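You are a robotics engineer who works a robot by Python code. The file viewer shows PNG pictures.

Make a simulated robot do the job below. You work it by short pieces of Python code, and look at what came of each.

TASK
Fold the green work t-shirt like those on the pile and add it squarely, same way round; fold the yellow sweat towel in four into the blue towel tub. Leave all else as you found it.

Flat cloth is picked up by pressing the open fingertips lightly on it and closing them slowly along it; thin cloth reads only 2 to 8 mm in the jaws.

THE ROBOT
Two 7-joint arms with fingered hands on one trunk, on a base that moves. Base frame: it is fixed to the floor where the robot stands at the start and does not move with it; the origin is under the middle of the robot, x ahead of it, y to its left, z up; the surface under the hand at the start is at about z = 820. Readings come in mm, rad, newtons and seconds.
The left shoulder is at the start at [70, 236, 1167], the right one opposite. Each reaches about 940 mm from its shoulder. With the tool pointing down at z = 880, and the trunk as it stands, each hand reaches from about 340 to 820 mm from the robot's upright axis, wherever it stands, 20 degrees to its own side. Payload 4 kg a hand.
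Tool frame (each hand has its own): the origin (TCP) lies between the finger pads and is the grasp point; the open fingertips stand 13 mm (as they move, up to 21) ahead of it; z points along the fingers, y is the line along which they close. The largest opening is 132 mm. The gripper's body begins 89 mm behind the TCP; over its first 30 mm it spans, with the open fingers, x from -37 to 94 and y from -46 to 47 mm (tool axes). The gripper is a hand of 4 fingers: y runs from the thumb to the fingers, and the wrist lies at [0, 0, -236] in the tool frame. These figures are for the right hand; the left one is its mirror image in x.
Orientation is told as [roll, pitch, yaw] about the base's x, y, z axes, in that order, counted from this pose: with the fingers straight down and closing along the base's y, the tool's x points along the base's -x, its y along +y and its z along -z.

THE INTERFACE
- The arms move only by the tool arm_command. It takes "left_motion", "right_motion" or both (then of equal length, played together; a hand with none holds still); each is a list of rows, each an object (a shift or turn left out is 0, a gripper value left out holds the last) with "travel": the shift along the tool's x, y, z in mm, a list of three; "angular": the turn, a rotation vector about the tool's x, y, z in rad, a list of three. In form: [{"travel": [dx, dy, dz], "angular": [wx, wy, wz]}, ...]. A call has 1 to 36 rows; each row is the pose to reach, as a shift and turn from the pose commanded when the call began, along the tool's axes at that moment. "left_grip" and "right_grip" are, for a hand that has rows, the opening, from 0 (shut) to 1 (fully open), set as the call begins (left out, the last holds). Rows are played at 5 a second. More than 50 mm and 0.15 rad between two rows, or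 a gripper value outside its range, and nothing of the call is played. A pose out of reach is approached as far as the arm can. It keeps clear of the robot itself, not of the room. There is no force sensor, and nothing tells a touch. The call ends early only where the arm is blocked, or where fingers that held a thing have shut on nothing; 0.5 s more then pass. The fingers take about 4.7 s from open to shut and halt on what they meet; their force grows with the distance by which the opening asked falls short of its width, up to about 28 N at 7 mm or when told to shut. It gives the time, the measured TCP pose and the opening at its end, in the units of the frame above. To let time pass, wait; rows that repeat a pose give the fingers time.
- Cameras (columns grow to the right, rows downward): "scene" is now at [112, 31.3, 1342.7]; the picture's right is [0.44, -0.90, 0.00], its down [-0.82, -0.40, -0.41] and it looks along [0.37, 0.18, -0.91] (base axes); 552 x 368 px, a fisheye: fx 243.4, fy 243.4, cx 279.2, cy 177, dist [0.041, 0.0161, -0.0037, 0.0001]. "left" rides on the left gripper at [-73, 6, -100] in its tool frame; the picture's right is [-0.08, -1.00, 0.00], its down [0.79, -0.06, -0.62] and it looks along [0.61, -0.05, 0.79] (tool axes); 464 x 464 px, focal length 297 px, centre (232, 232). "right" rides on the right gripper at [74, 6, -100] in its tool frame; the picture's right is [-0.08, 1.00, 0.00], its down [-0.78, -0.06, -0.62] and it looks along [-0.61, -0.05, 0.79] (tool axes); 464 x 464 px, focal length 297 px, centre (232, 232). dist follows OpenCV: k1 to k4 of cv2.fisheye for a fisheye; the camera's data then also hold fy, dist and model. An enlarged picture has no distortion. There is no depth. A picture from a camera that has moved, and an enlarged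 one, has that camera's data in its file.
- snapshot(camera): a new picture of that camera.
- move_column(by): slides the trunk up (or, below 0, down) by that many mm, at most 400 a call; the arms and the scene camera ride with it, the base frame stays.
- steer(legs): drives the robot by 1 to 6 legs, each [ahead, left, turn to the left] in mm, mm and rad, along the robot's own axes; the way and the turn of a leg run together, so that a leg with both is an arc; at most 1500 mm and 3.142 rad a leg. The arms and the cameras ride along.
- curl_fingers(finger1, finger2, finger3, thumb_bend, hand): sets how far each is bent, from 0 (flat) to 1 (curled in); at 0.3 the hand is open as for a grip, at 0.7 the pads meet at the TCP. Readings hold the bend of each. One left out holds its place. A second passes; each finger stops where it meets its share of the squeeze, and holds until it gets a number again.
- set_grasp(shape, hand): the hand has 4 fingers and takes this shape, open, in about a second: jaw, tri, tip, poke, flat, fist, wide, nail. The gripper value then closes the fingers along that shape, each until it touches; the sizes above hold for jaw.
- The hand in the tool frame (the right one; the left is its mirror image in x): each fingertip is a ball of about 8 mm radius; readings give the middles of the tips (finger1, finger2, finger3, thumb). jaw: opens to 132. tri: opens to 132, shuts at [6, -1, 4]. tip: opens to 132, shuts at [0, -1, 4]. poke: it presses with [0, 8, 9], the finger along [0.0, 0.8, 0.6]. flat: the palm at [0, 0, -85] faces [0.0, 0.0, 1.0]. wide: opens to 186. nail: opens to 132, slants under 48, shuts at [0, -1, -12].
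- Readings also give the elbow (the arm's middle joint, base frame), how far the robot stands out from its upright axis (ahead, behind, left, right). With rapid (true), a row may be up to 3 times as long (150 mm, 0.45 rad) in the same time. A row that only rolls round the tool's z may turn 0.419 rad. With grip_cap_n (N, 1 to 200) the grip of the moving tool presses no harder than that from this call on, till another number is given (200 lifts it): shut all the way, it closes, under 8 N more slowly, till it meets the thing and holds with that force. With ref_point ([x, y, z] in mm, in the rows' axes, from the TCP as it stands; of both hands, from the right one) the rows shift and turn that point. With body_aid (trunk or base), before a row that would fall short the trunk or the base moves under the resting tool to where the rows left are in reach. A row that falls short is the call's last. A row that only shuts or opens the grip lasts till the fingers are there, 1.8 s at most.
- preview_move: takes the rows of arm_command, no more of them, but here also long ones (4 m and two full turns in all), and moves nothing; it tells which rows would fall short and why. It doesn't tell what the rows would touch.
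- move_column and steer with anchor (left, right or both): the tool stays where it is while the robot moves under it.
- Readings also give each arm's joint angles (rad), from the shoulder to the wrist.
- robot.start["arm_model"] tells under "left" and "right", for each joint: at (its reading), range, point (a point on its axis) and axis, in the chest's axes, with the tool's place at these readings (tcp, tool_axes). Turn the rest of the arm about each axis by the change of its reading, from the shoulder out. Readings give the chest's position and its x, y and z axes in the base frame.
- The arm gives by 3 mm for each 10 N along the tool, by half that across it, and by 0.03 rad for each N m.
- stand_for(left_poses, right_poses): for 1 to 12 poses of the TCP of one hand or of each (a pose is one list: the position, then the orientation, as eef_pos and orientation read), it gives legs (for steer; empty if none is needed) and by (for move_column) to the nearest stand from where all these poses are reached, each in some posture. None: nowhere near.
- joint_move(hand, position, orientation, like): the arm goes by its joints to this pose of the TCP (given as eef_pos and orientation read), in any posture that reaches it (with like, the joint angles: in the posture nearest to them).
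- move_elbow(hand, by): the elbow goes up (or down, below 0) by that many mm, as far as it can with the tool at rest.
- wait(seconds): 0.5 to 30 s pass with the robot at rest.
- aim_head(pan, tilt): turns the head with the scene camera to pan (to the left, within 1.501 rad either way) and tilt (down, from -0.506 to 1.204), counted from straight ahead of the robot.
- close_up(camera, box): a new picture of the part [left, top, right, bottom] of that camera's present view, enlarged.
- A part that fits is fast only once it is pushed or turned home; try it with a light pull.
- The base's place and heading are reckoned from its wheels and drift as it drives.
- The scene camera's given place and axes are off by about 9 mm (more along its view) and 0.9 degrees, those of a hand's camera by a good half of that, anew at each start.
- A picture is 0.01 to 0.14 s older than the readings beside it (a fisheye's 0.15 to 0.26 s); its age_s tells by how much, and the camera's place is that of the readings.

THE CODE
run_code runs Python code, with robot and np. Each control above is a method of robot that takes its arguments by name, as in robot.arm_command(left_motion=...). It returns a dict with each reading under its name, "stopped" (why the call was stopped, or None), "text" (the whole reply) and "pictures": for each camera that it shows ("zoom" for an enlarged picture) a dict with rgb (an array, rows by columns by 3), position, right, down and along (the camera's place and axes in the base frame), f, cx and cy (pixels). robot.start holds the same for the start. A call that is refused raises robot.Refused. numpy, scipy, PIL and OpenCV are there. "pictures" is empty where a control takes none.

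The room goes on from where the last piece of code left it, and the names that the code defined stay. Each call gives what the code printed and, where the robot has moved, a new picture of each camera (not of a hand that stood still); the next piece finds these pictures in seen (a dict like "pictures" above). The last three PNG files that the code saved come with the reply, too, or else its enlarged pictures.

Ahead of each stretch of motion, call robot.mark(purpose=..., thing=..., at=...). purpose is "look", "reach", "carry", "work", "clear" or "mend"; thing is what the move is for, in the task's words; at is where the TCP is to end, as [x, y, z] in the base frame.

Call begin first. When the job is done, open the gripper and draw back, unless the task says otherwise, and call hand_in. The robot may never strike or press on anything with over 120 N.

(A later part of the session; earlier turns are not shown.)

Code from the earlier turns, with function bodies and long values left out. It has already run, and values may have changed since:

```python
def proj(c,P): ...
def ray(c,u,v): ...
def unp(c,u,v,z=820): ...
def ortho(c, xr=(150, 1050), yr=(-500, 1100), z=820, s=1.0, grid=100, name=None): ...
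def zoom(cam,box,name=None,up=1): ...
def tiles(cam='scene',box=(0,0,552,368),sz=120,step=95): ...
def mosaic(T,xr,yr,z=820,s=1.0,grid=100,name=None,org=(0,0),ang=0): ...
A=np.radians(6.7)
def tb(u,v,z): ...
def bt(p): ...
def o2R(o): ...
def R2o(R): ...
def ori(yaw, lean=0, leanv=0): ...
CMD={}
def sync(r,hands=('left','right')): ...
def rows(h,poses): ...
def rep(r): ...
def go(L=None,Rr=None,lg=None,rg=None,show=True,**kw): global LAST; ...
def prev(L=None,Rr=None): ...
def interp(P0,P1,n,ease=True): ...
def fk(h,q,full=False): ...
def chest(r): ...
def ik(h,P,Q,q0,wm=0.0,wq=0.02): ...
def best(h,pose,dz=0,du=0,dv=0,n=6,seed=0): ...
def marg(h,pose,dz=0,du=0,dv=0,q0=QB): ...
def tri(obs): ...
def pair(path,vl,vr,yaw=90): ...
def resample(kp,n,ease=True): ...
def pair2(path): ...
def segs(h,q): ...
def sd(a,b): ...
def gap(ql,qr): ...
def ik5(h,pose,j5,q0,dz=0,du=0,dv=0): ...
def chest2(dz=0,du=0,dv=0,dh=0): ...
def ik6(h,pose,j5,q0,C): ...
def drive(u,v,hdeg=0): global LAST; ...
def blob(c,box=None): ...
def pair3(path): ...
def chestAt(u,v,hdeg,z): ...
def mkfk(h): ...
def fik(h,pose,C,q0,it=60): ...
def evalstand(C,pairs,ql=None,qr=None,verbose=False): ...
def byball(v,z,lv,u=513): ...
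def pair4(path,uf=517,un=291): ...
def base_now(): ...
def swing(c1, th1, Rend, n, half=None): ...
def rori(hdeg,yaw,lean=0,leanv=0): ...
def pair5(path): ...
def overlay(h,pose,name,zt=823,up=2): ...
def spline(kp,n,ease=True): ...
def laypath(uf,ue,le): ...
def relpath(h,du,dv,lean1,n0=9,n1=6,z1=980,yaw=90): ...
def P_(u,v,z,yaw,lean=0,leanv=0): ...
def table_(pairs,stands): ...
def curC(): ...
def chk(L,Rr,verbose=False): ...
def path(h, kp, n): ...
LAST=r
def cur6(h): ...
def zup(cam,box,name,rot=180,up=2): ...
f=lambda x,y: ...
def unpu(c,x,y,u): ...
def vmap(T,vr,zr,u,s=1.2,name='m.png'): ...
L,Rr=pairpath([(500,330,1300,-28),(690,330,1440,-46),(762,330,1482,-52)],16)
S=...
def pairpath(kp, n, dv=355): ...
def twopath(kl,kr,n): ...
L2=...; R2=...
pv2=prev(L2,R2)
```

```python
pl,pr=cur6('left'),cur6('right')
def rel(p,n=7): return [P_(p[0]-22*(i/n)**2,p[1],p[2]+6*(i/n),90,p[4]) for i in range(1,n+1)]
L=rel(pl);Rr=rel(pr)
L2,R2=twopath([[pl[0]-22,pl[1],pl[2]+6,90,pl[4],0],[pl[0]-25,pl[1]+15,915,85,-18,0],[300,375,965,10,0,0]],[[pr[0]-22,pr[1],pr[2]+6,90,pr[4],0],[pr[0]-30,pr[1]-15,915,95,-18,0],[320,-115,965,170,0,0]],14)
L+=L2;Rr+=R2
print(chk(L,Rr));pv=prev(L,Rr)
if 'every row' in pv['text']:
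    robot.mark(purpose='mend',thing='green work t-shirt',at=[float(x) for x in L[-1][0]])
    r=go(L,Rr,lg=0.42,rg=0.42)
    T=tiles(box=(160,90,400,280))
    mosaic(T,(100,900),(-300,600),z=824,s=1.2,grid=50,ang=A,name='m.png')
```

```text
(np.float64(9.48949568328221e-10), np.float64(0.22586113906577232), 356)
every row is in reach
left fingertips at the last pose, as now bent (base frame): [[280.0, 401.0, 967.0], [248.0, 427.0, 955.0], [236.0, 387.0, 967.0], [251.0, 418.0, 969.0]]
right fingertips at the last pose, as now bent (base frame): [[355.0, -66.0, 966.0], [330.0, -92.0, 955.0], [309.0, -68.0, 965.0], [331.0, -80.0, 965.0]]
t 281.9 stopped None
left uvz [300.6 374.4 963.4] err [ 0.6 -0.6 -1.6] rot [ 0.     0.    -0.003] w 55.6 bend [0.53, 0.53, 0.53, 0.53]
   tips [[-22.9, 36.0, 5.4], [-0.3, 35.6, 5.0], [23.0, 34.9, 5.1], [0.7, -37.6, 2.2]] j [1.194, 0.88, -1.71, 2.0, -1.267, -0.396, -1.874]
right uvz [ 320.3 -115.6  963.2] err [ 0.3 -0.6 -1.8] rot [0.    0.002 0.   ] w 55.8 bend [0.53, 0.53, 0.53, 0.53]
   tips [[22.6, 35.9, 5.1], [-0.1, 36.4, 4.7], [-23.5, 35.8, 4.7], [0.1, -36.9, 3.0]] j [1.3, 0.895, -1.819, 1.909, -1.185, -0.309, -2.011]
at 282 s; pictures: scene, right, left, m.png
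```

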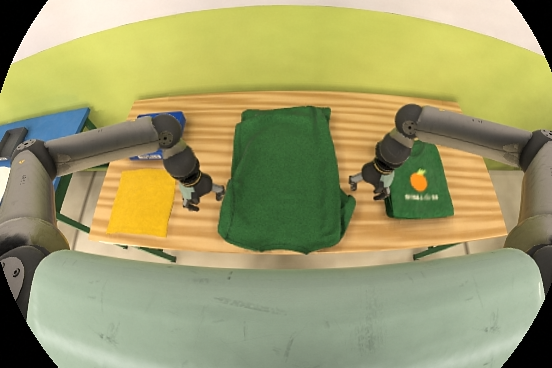

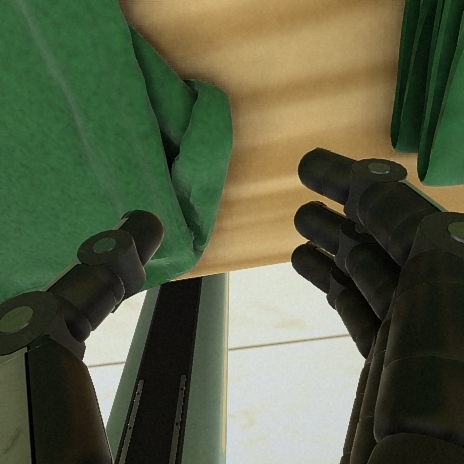

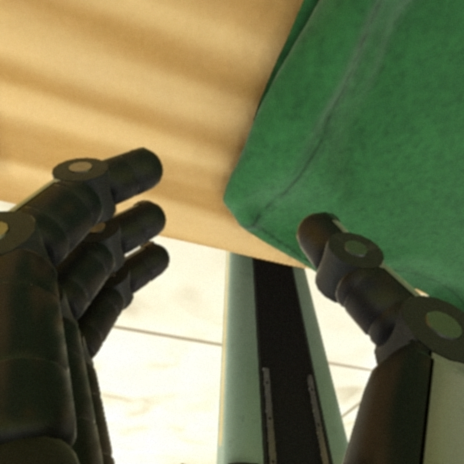

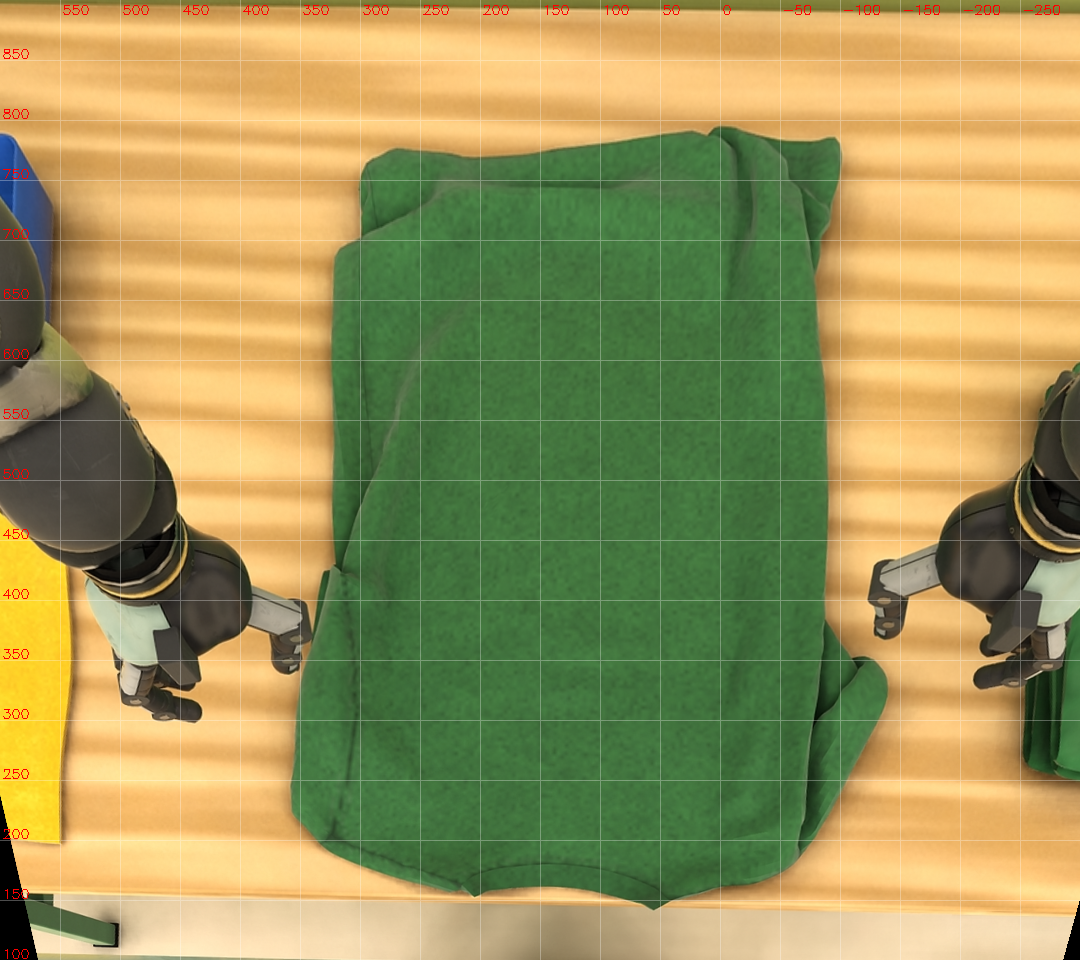

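```python
zoom('right',[60,0,300,290],'z1.png',2);zoom('left',[180,0,440,270],'z2.png',2);zoom('scene',[310,175,380,255],'z3.png',2)
```

```text
at 282 s; pictures: z1.png, z2.png, z3.png
```

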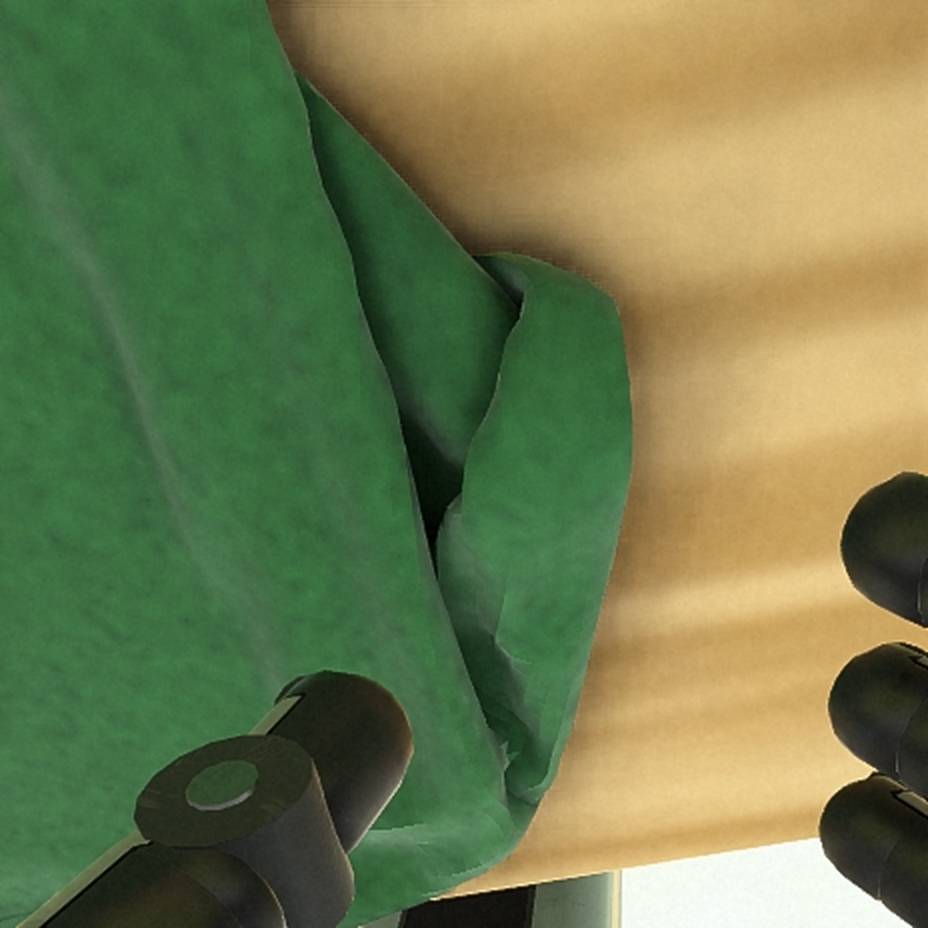

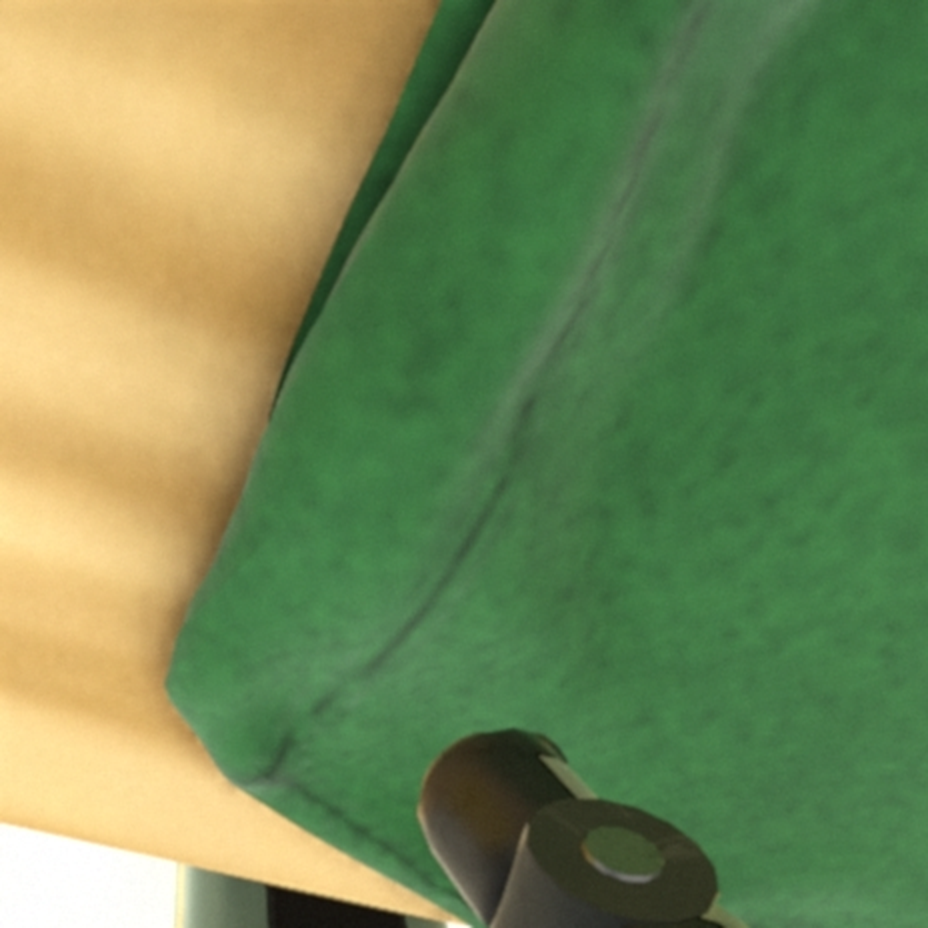

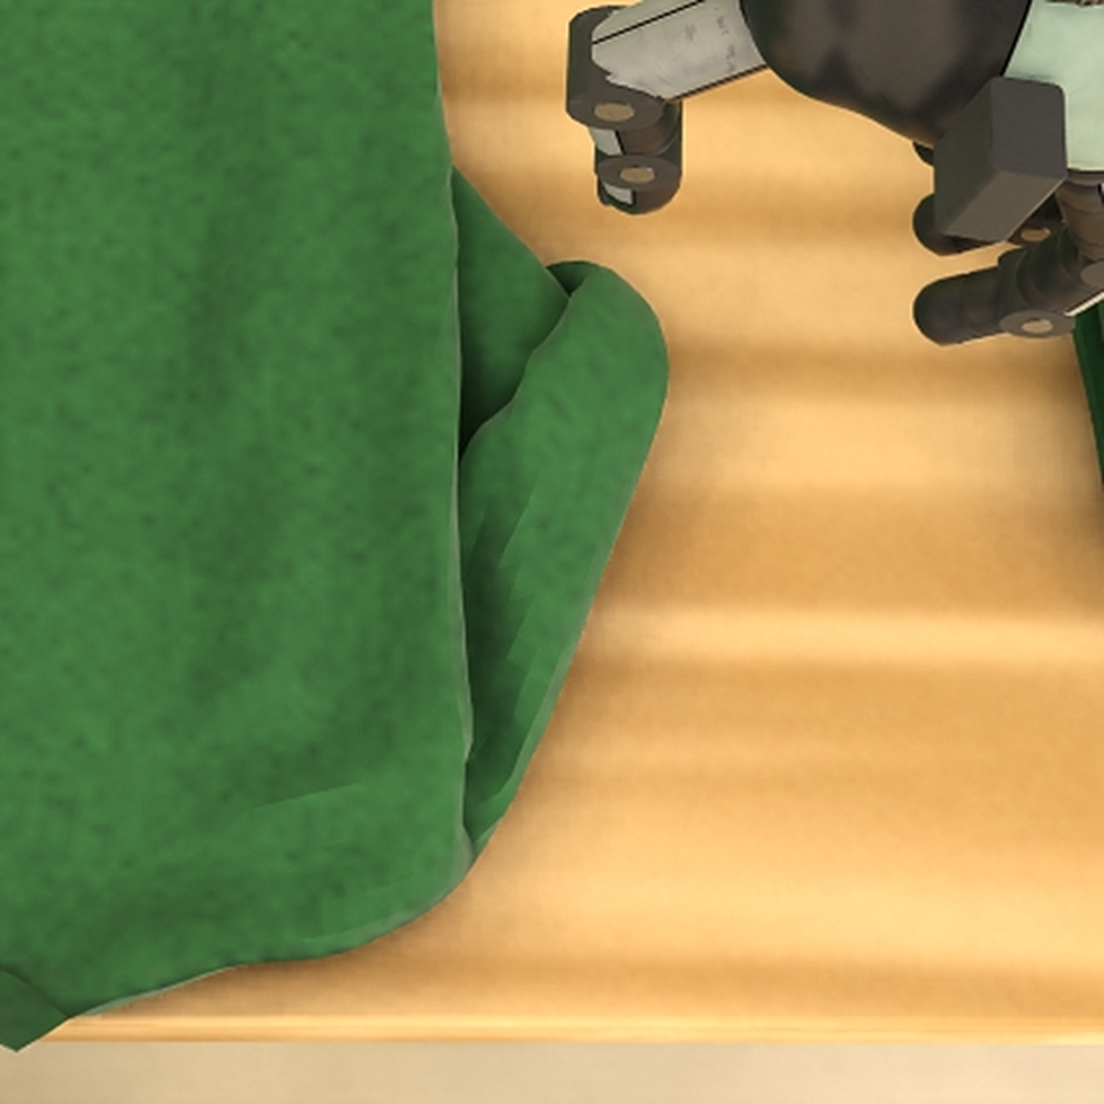

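```python
cl,cr=seen['left'],seen['right']
for px in[(224,198),(256,115),(300,10)]: print('L edge',px,bt(unp(cl,*px,830)).round(1))
for px in[(255,226),(325,130),(378,10)]: print('L seam',px,bt(unp(cl,*px,832)).round(1))
for px,z in[((230,95),835),((232,140),835),((222,200),835),((205,85),850),((195,150),855),((172,165),845),((150,100),835),((195,262),830)]: print('R',px,bt(unp(cr,*px,z)).round(1))
overlay('left',P_(305,358,835,4),'o1.png');overlay('right',P_(305,-104,835,165),'o2.png')
```

```text
L edge (224, 198) [231.3 363.8 830. ]
L edge (256, 115) [309.1 357.1 830. ]
L edge (300, 10) [377.2 349.1 830. ]
L seam (255, 226) [208.9 327.6 832. ]
L seam (325, 130) [312. 302. 832.]
L seam (378, 10) [389.1 302.4 832. ]
R (230, 95) [ 339.1 -119.1  835. ]
R (232, 140) [ 306.8 -112.2  835. ]
R (222, 200) [255.5 -89.6 835. ]
R (205, 85) [ 352.6 -105.7  850. ]
R (195, 150) [313.8 -86.  855. ]
R (172, 165) [302.8 -62.  845. ]
R (150, 100) [350.3 -62.1 835. ]
R (195, 262) [183.7 -38.9 830. ]
at 282 s; pictures: o1.png, o2.png
```

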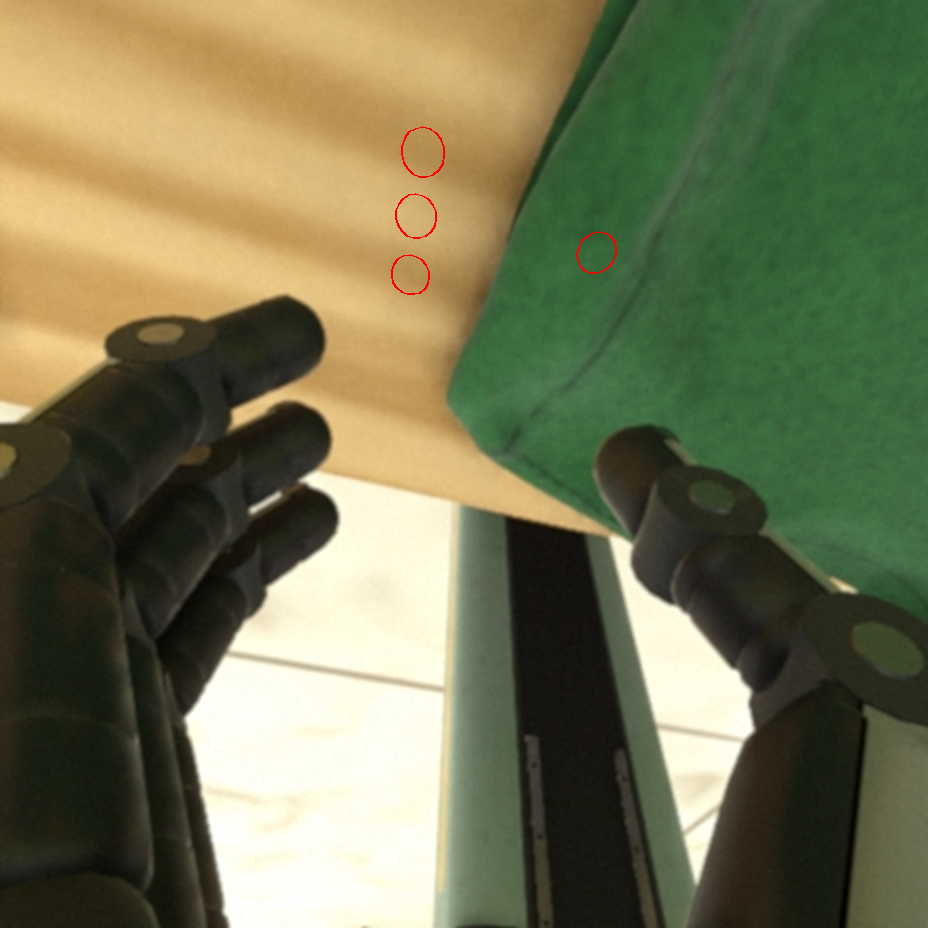

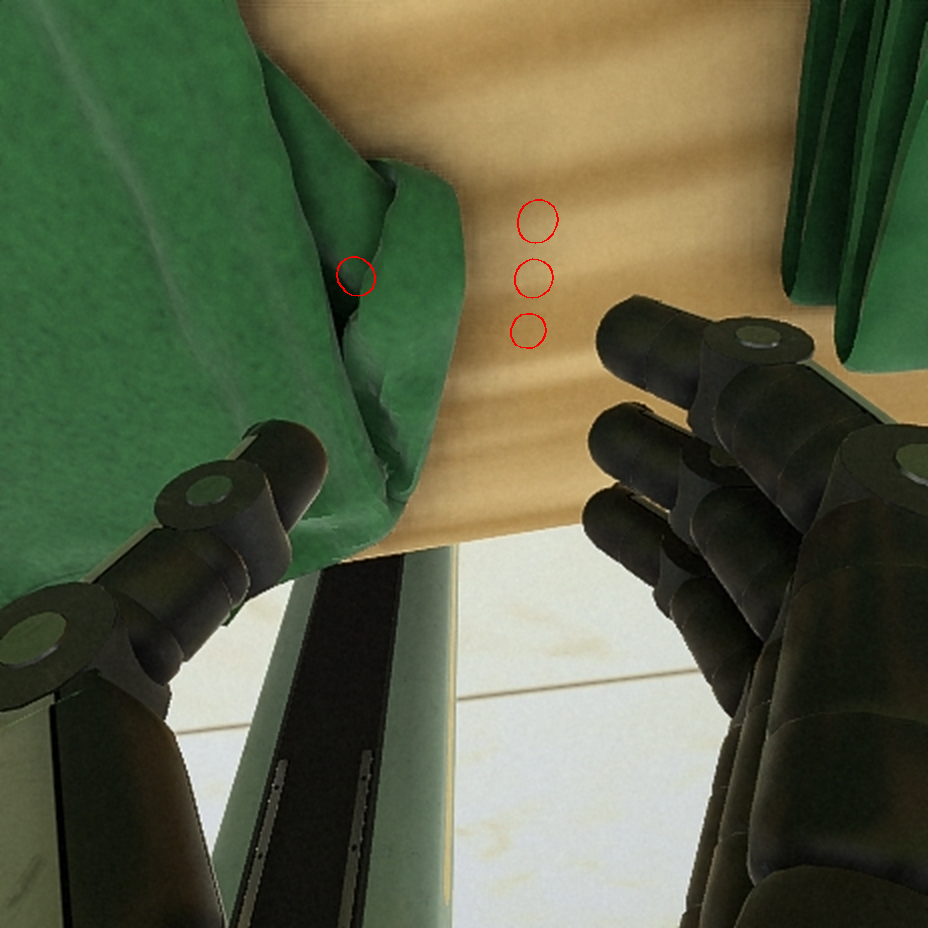

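```python
L,Rr=twopath([cur6('left'),[309,356,880,4,0,0],[310,352,833.5,4,0,0]],[cur6('right'),[315,-112,880,165,0,0],[314,-110,833.5,165,0,0]],7)
r=go(L,Rr)
a=robot.snapshot(camera='left')['pictures']['left'];b=robot.snapshot(camera='right')['pictures']['right']
```

```text
t 283.8 stopped None
left uvz [311.  349.6 838. ] err [ 1.  -2.4  4.5] rot [-0.012 -0.003 -0.002] w 54.6 bend [0.53, 0.53, 0.53, 0.53]
   tips [[-22.9, 36.0, 5.4], [-0.3, 35.6, 5.0], [23.0, 34.9, 5.1], [-0.6, -35.6, 1.8]] j [1.0, 0.7, -1.789, 1.632, -0.972, -0.456, -2.217]
right uvz [ 313.7 -110.3  833.3] err [-0.3 -0.3 -0.2] rot [0.007 0.    0.   ] w 55.4 bend [0.53, 0.53, 0.53, 0.53]
   tips [[22.6, 35.9, 5.1], [-0.1, 36.4, 4.7], [-23.5, 35.8, 4.7], [0.1, -36.9, 3.0]] j [1.059, 0.756, -1.876, 1.588, -0.899, -0.37, -2.14]
at 284 s; pictures: scene, right, left
```

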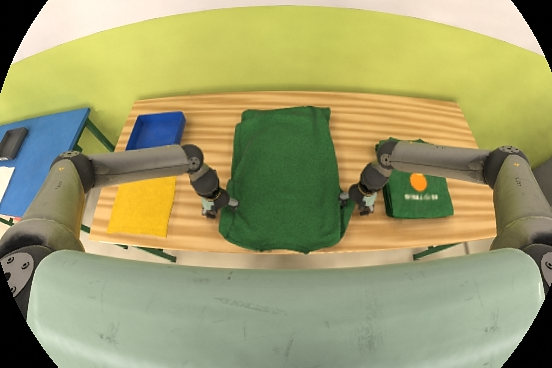

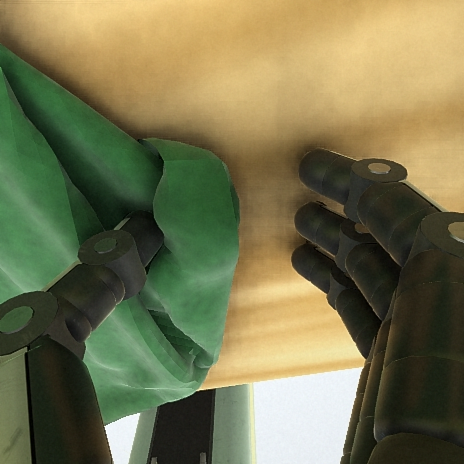

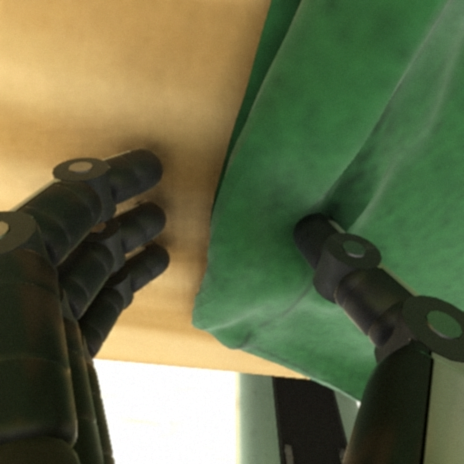

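```python
L=[P_(310,353,843,4),P_(310,357,843,4),P_(310,358,839,4)]+[P_(310,358,836,4)]*9
Rr=[P_(314,-110,832.5,165)]*12
r=go(L,Rr,lg=0,rg=0)
```

```text
t 286.7 stopped None
left uvz [310.3 356.2 837.3] err [ 0.3 -1.8  1.3] rot [-0.007 -0.002  0.   ] w 11.4 bend [0.76, 0.74, 0.76, 0.6]
   tips [[-23.2, -4.3, 1.5], [-0.3, -2.3, 3.6], [23.1, -5.9, 0.7], [0.0, -21.1, 0.8]] j [1.0, 0.712, -1.789, 1.637, -0.972, -0.457, -2.222]
right uvz [ 314.9 -108.8  833.8] err [0.9 1.2 1.3] rot [ 0.014 -0.002  0.   ] w 6.5 bend [0.73, 0.71, 0.73, 0.62]
   tips [[23.1, 0.5, 6.5], [-0.2, 3.3, 5.6], [-23.2, -0.4, 5.6], [0.2, -22.4, 2.3]] j [1.061, 0.759, -1.874, 1.595, -0.895, -0.37, -2.142]
at 287 s; pictures: scene, right, left
```

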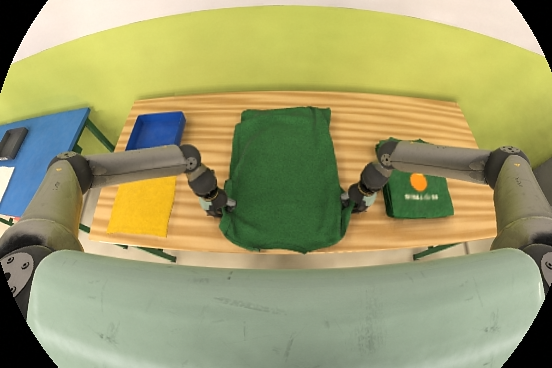

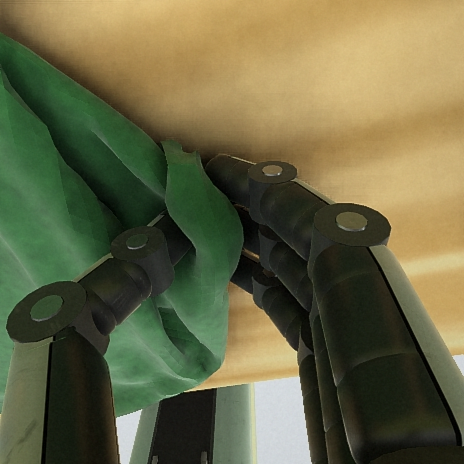

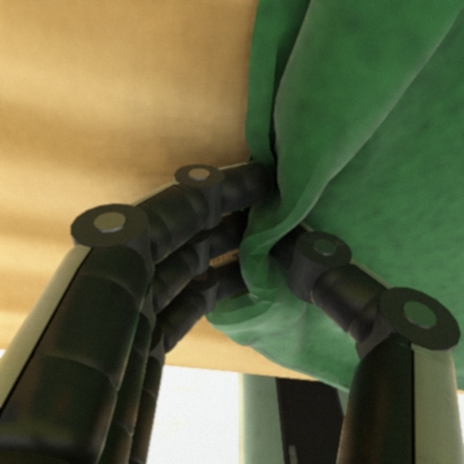

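```python
L,Rr=twopath([[310,358,836,4,0,0],[310,363,870,2,0,0],[310,385,905,0,0,5]],[[314,-110,832.5,165,0,0],[313,-116,870,170,0,0],[308,-146,905,178,0,-5]],8)
r=go(L,Rr)
T=tiles(box=(160,90,400,280))
mosaic(T,(100,900),(-300,600),z=824,s=1.2,grid=50,ang=A,name='m.png');
```

```text
t 290.1 stopped None
left uvz [309.8 384.8 903.8] err [-0.2 -0.2 -1.2] rot [ 0.     0.002 -0.003] w 6.0 bend [0.78, 0.72, 0.78, 0.63]
   tips [[-22.6, -9.4, -0.2], [-0.7, 1.3, 5.7], [23.3, -10.4, 0.2], [-0.7, -17.8, 0.4]] j [1.089, 0.911, -1.744, 1.838, -1.019, -0.365, -2.304]
right uvz [ 307.8 -146.6  903.1] err [-0.2 -0.6 -1.9] rot [ 0.005 -0.001 -0.002] w 1.5 bend [0.77, 0.69, 0.8, 0.67]
   tips [[23.8, -9.4, 1.1], [-0.7, 8.2, 6.8], [-22.5, -13.8, -2.6], [-0.5, -10.0, 0.1]] j [1.182, 0.986, -1.864, 1.798, -0.935, -0.272, -2.4]
at 290 s; pictures: scene, right, left, m.png
```

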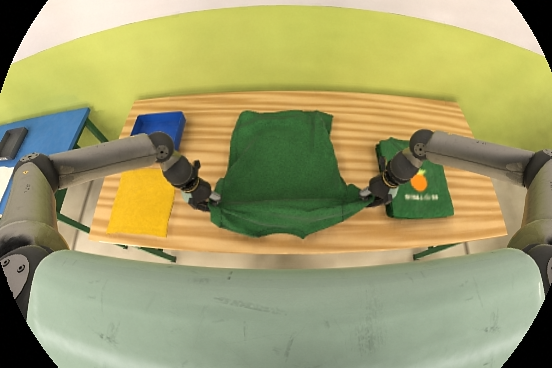

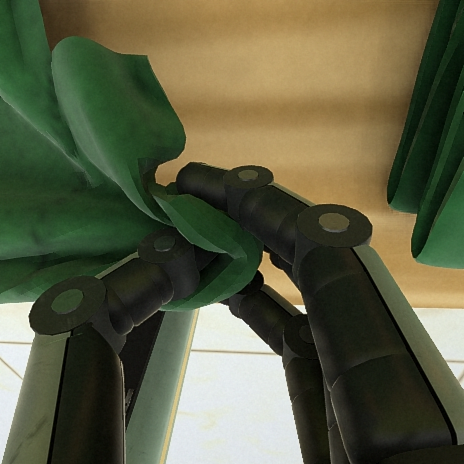

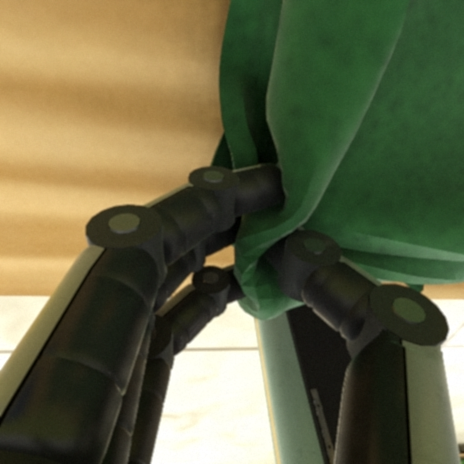

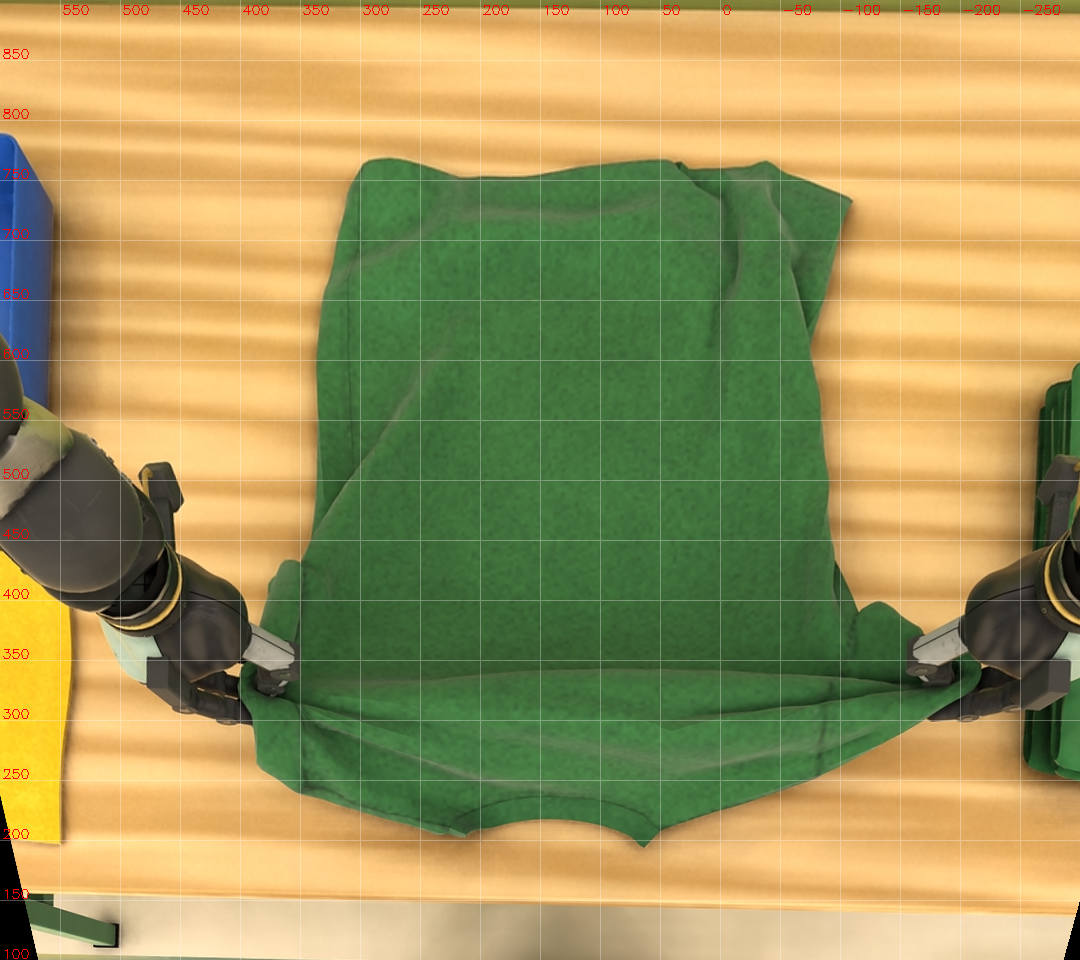

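```python
L1,R1=twopath([cur6('left'),[313,387,875,0,0,5],[316,388,848,0,0,5]],[cur6('right'),[311,-148,875,178,0,-5],[314,-149,848,178,0,-5]],4)
L2=path('left',np.array([[316,388,848,0,0,5],[316,362,895,0,0,0],[316,300,928,0,0,-10],[316,243,900,0,0,-20],[316,203,853,0,0,-25]],float),13)
L=L1+L2;Rr=R1+[R1[-1]]*13
print(chk(L,Rr));pv=prev(L,Rr)
if 'every row' in pv['text']:
    robot.mark(purpose='work',thing='green work t-shirt',at=[float(x) for x in L[-1][0]])
    r=go(L,Rr)
    T=tiles(box=(160,90,400,280))
    mosaic(T,(100,900),(-300,600),z=824,s=1.2,grid=50,ang=A,name='m.png')
```

```text
(np.float64(9.280115378102441e-13), np.float64(0.160196378770467), 247)
every row is in reach
left fingertips at the last pose, as now bent (base frame): [[314.0, 232.0, 848.0], [290.0, 241.0, 848.0], [269.0, 226.0, 848.0], [292.0, 223.0, 844.0]]
right fingertips at the last pose, as now bent (base frame): [[351.0, -99.0, 847.0], [330.0, -119.0, 839.0], [305.0, -99.0, 850.0], [329.0, -101.0, 848.0]]
t 294.9 stopped None
left uvz [316.1 202.3 853.6] err [ 0.1 -0.7  0.6] rot [-0.     0.001  0.   ] w 4.4 bend [0.79, 0.72, 0.78, 0.64]
   tips [[-23.6, -11.9, -0.7], [0.1, 2.7, 6.1], [23.2, -12.0, -1.0], [0.5, -16.0, 1.2]] j [1.196, -0.194, -2.227, 1.108, -1.335, -0.152, -1.672]
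right uvz [ 314.5 -149.2  846.2] err [ 0.5 -0.2 -1.8] rot [ 0.005 -0.001 -0.002] w 1.4 bend [0.78, 0.69, 0.8, 0.67]
   tips [[22.6, -9.9, -0.6], [-0.7, 8.8, 6.5], [-22.5, -13.8, -2.6], [-0.3, -8.7, 0.0]] j [1.108, 0.894, -1.918, 1.627, -0.805, -0.25, -2.475]
at 295 s; pictures: scene, right, left, m.png
```

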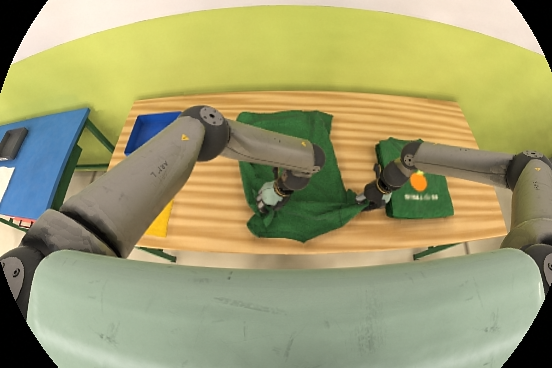

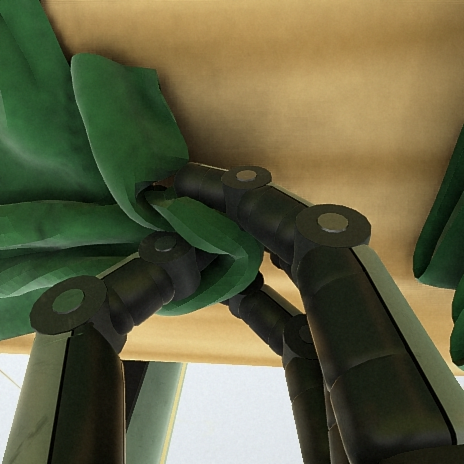

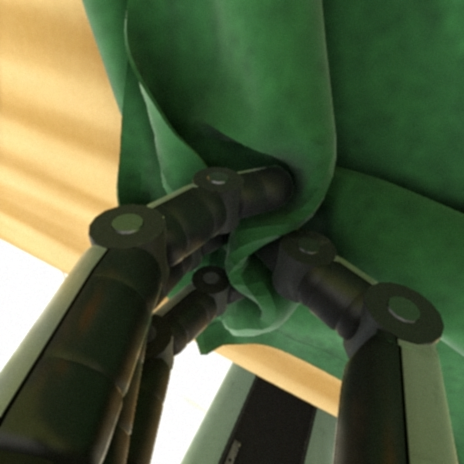

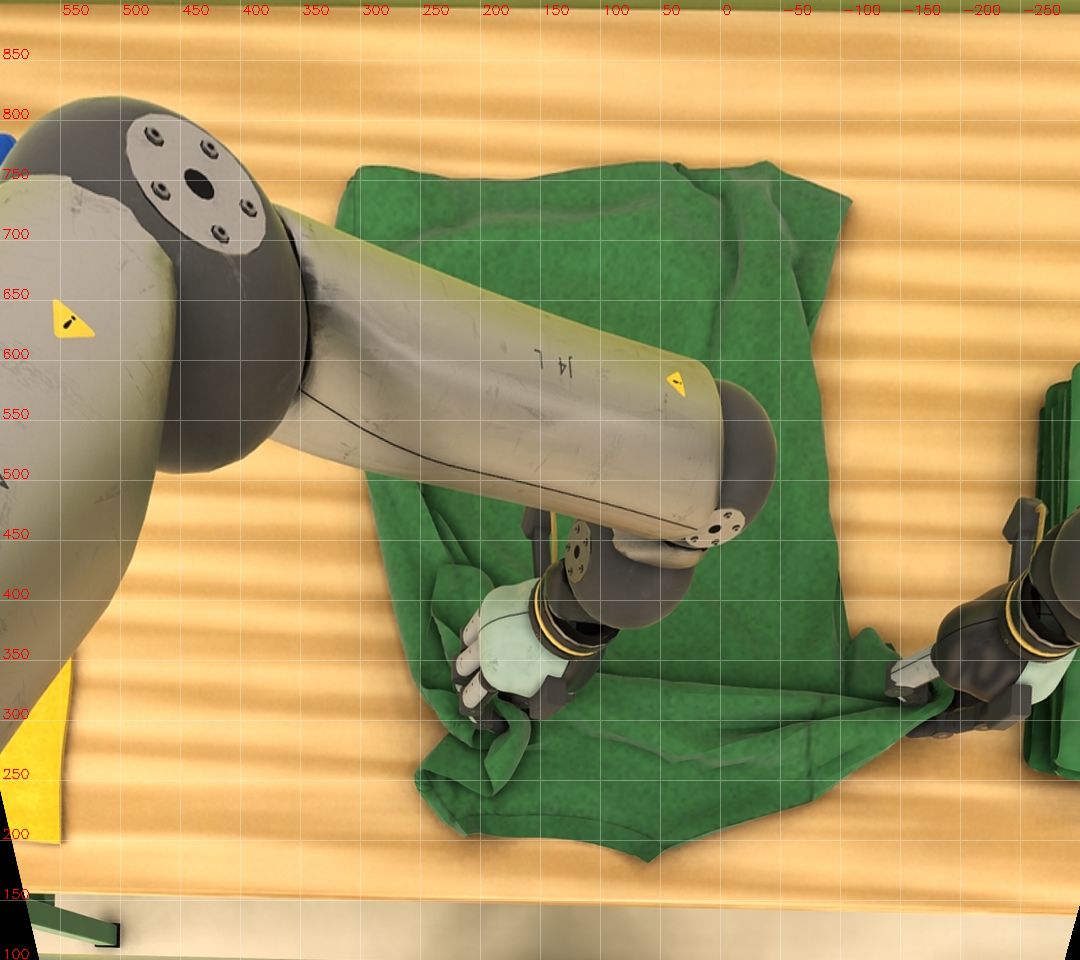

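```python
zoom('scene',[230,165,320,255],'z1.png',2);zoom('left',[0,0,464,464],'z2.png',2);zoom('scene',[295,165,385,255],'z3.png',2);
```

```text
at 295 s; pictures: z1.png, z2.png, z3.png
```

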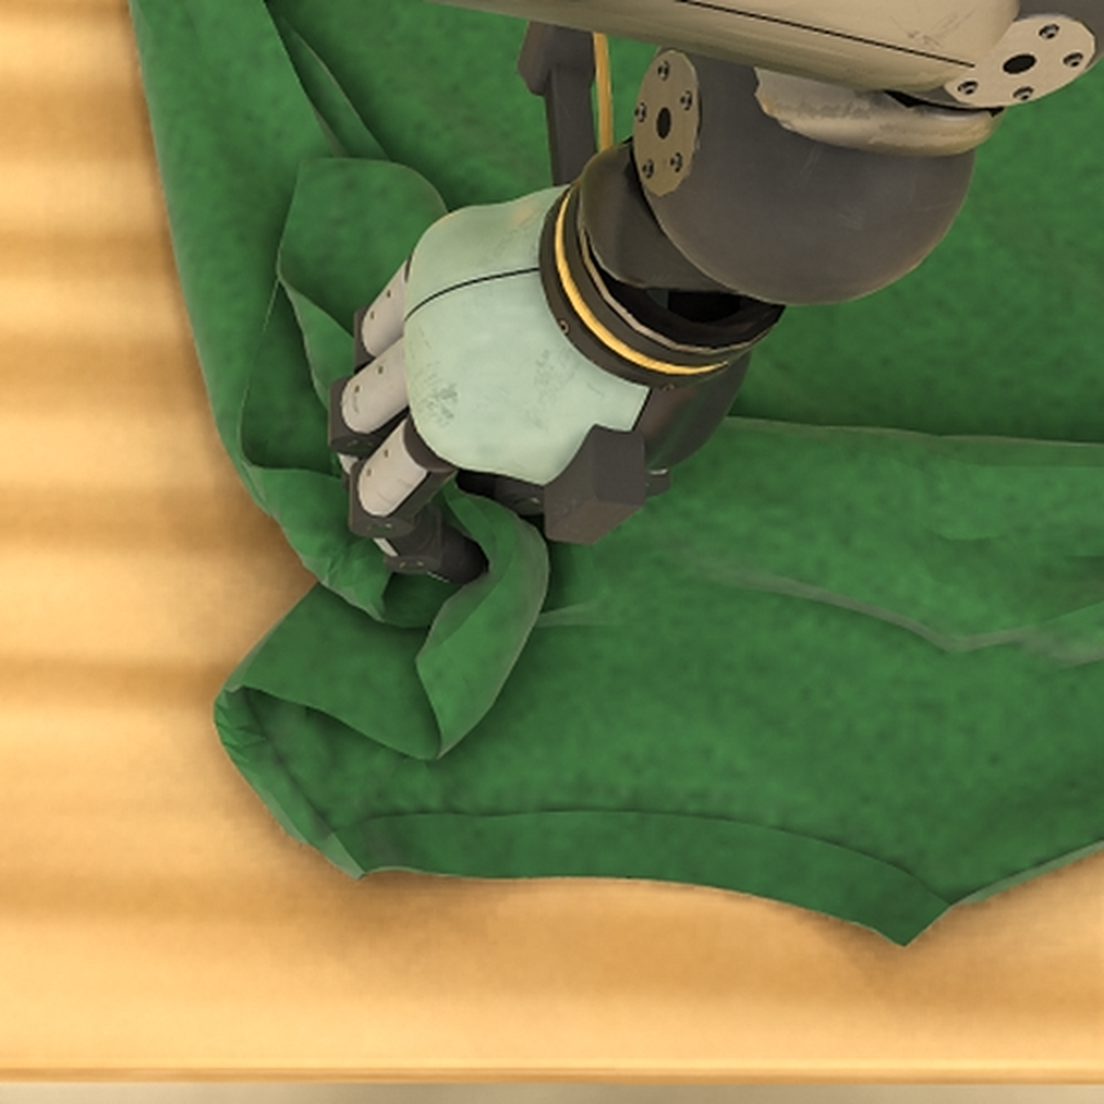

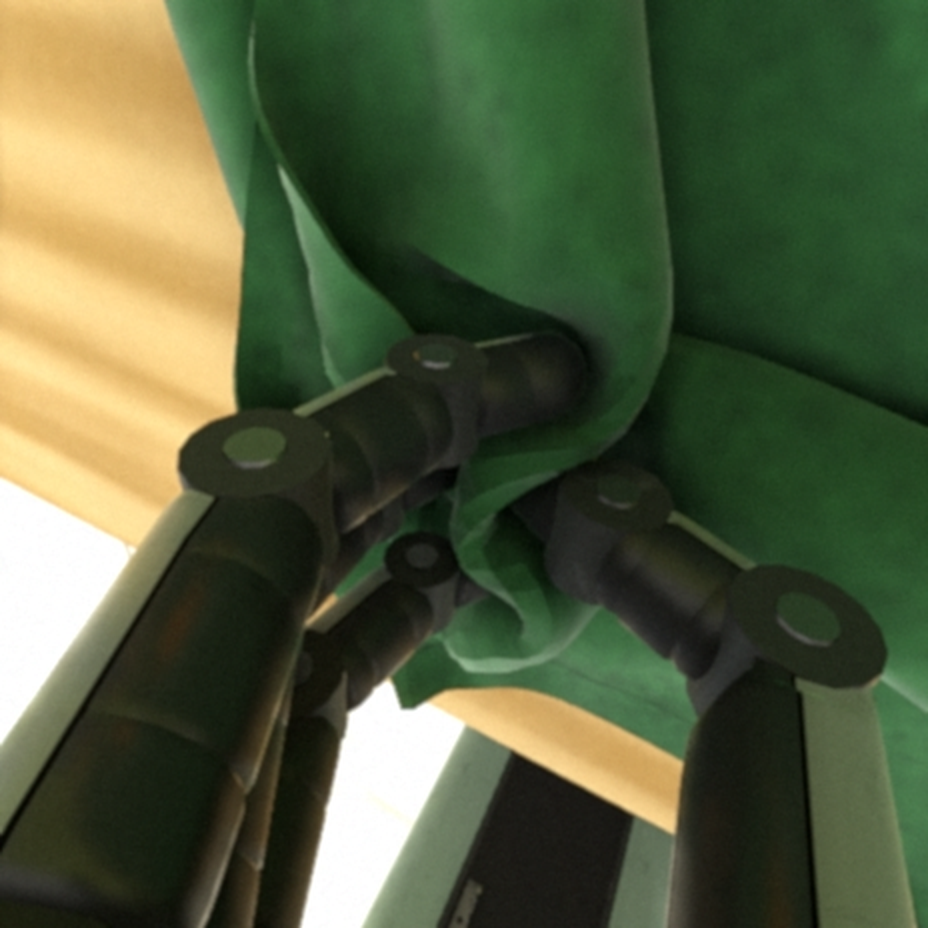

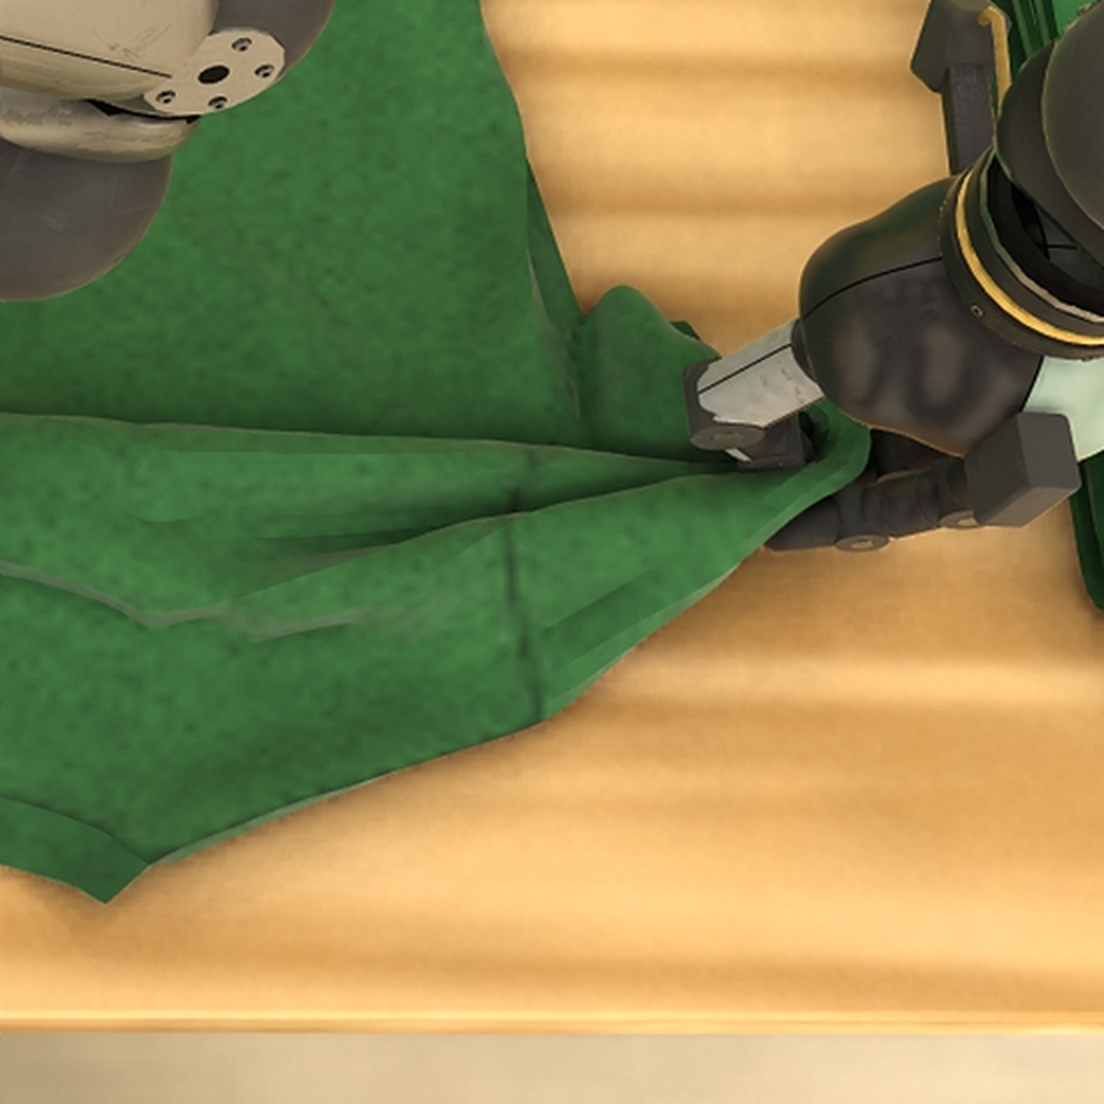

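```python
p=cur6('left')
L=[P_(p[0],p[1]+6*(i/7),p[2]+16*(i/7)**2,0,0,-25) for i in range(1,8)]
L+=path('left',np.array([[p[0],p[1]+6,p[2]+16,0,0,-25],[316,222,915,0,0,-15],[330,270,965,0,0,0]],float),7)
pv=prev(L,None)
if 'every row' in pv['text']:
    robot.mark(purpose='mend',thing='green work t-shirt',at=[float(x) for x in L[-1][0]])
    r=go(L,None,lg=0.42)
    zoom('scene',[230,155,330,255],'z1.png',2);zoom('left',[100,0,464,330],'z2.png',2)
```

```text
every row is in reach
left fingertips at the last pose, as now bent (base frame): [[321.0, 297.0, 966.0], [296.0, 310.0, 959.0], [275.0, 292.0, 966.0], [298.0, 291.0, 964.0]]
t 299.0 stopped None
left uvz [330.7 269.6 965. ] err [ 0.7 -0.4  0. ] rot [0.004 0.002 0.002] w 55.1 bend [0.53, 0.53, 0.54, 0.53]
   tips [[-23.4, 34.5, 4.8], [-0.3, 35.5, 5.0], [22.8, 35.5, 4.9], [0.5, -37.8, 1.9]] j [1.473, 0.487, -2.044, 1.868, -1.096, -0.232, -1.773]
right uvz [ 314.5 -148.9  846.4] err [ 0.5  0.1 -1.6] rot [ 0.005 -0.001 -0.002] w 1.4 bend [0.78, 0.69, 0.8, 0.67]
   tips [[22.6, -9.9, -0.6], [-0.7, 8.8, 6.5], [-22.5, -13.8, -2.6], [-0.3, -9.3, -1.0]] j [1.108, 0.894, -1.918, 1.625, -0.805, -0.248, -2.477]
at 299 s; pictures: scene, left, z1.png, z2.png
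```

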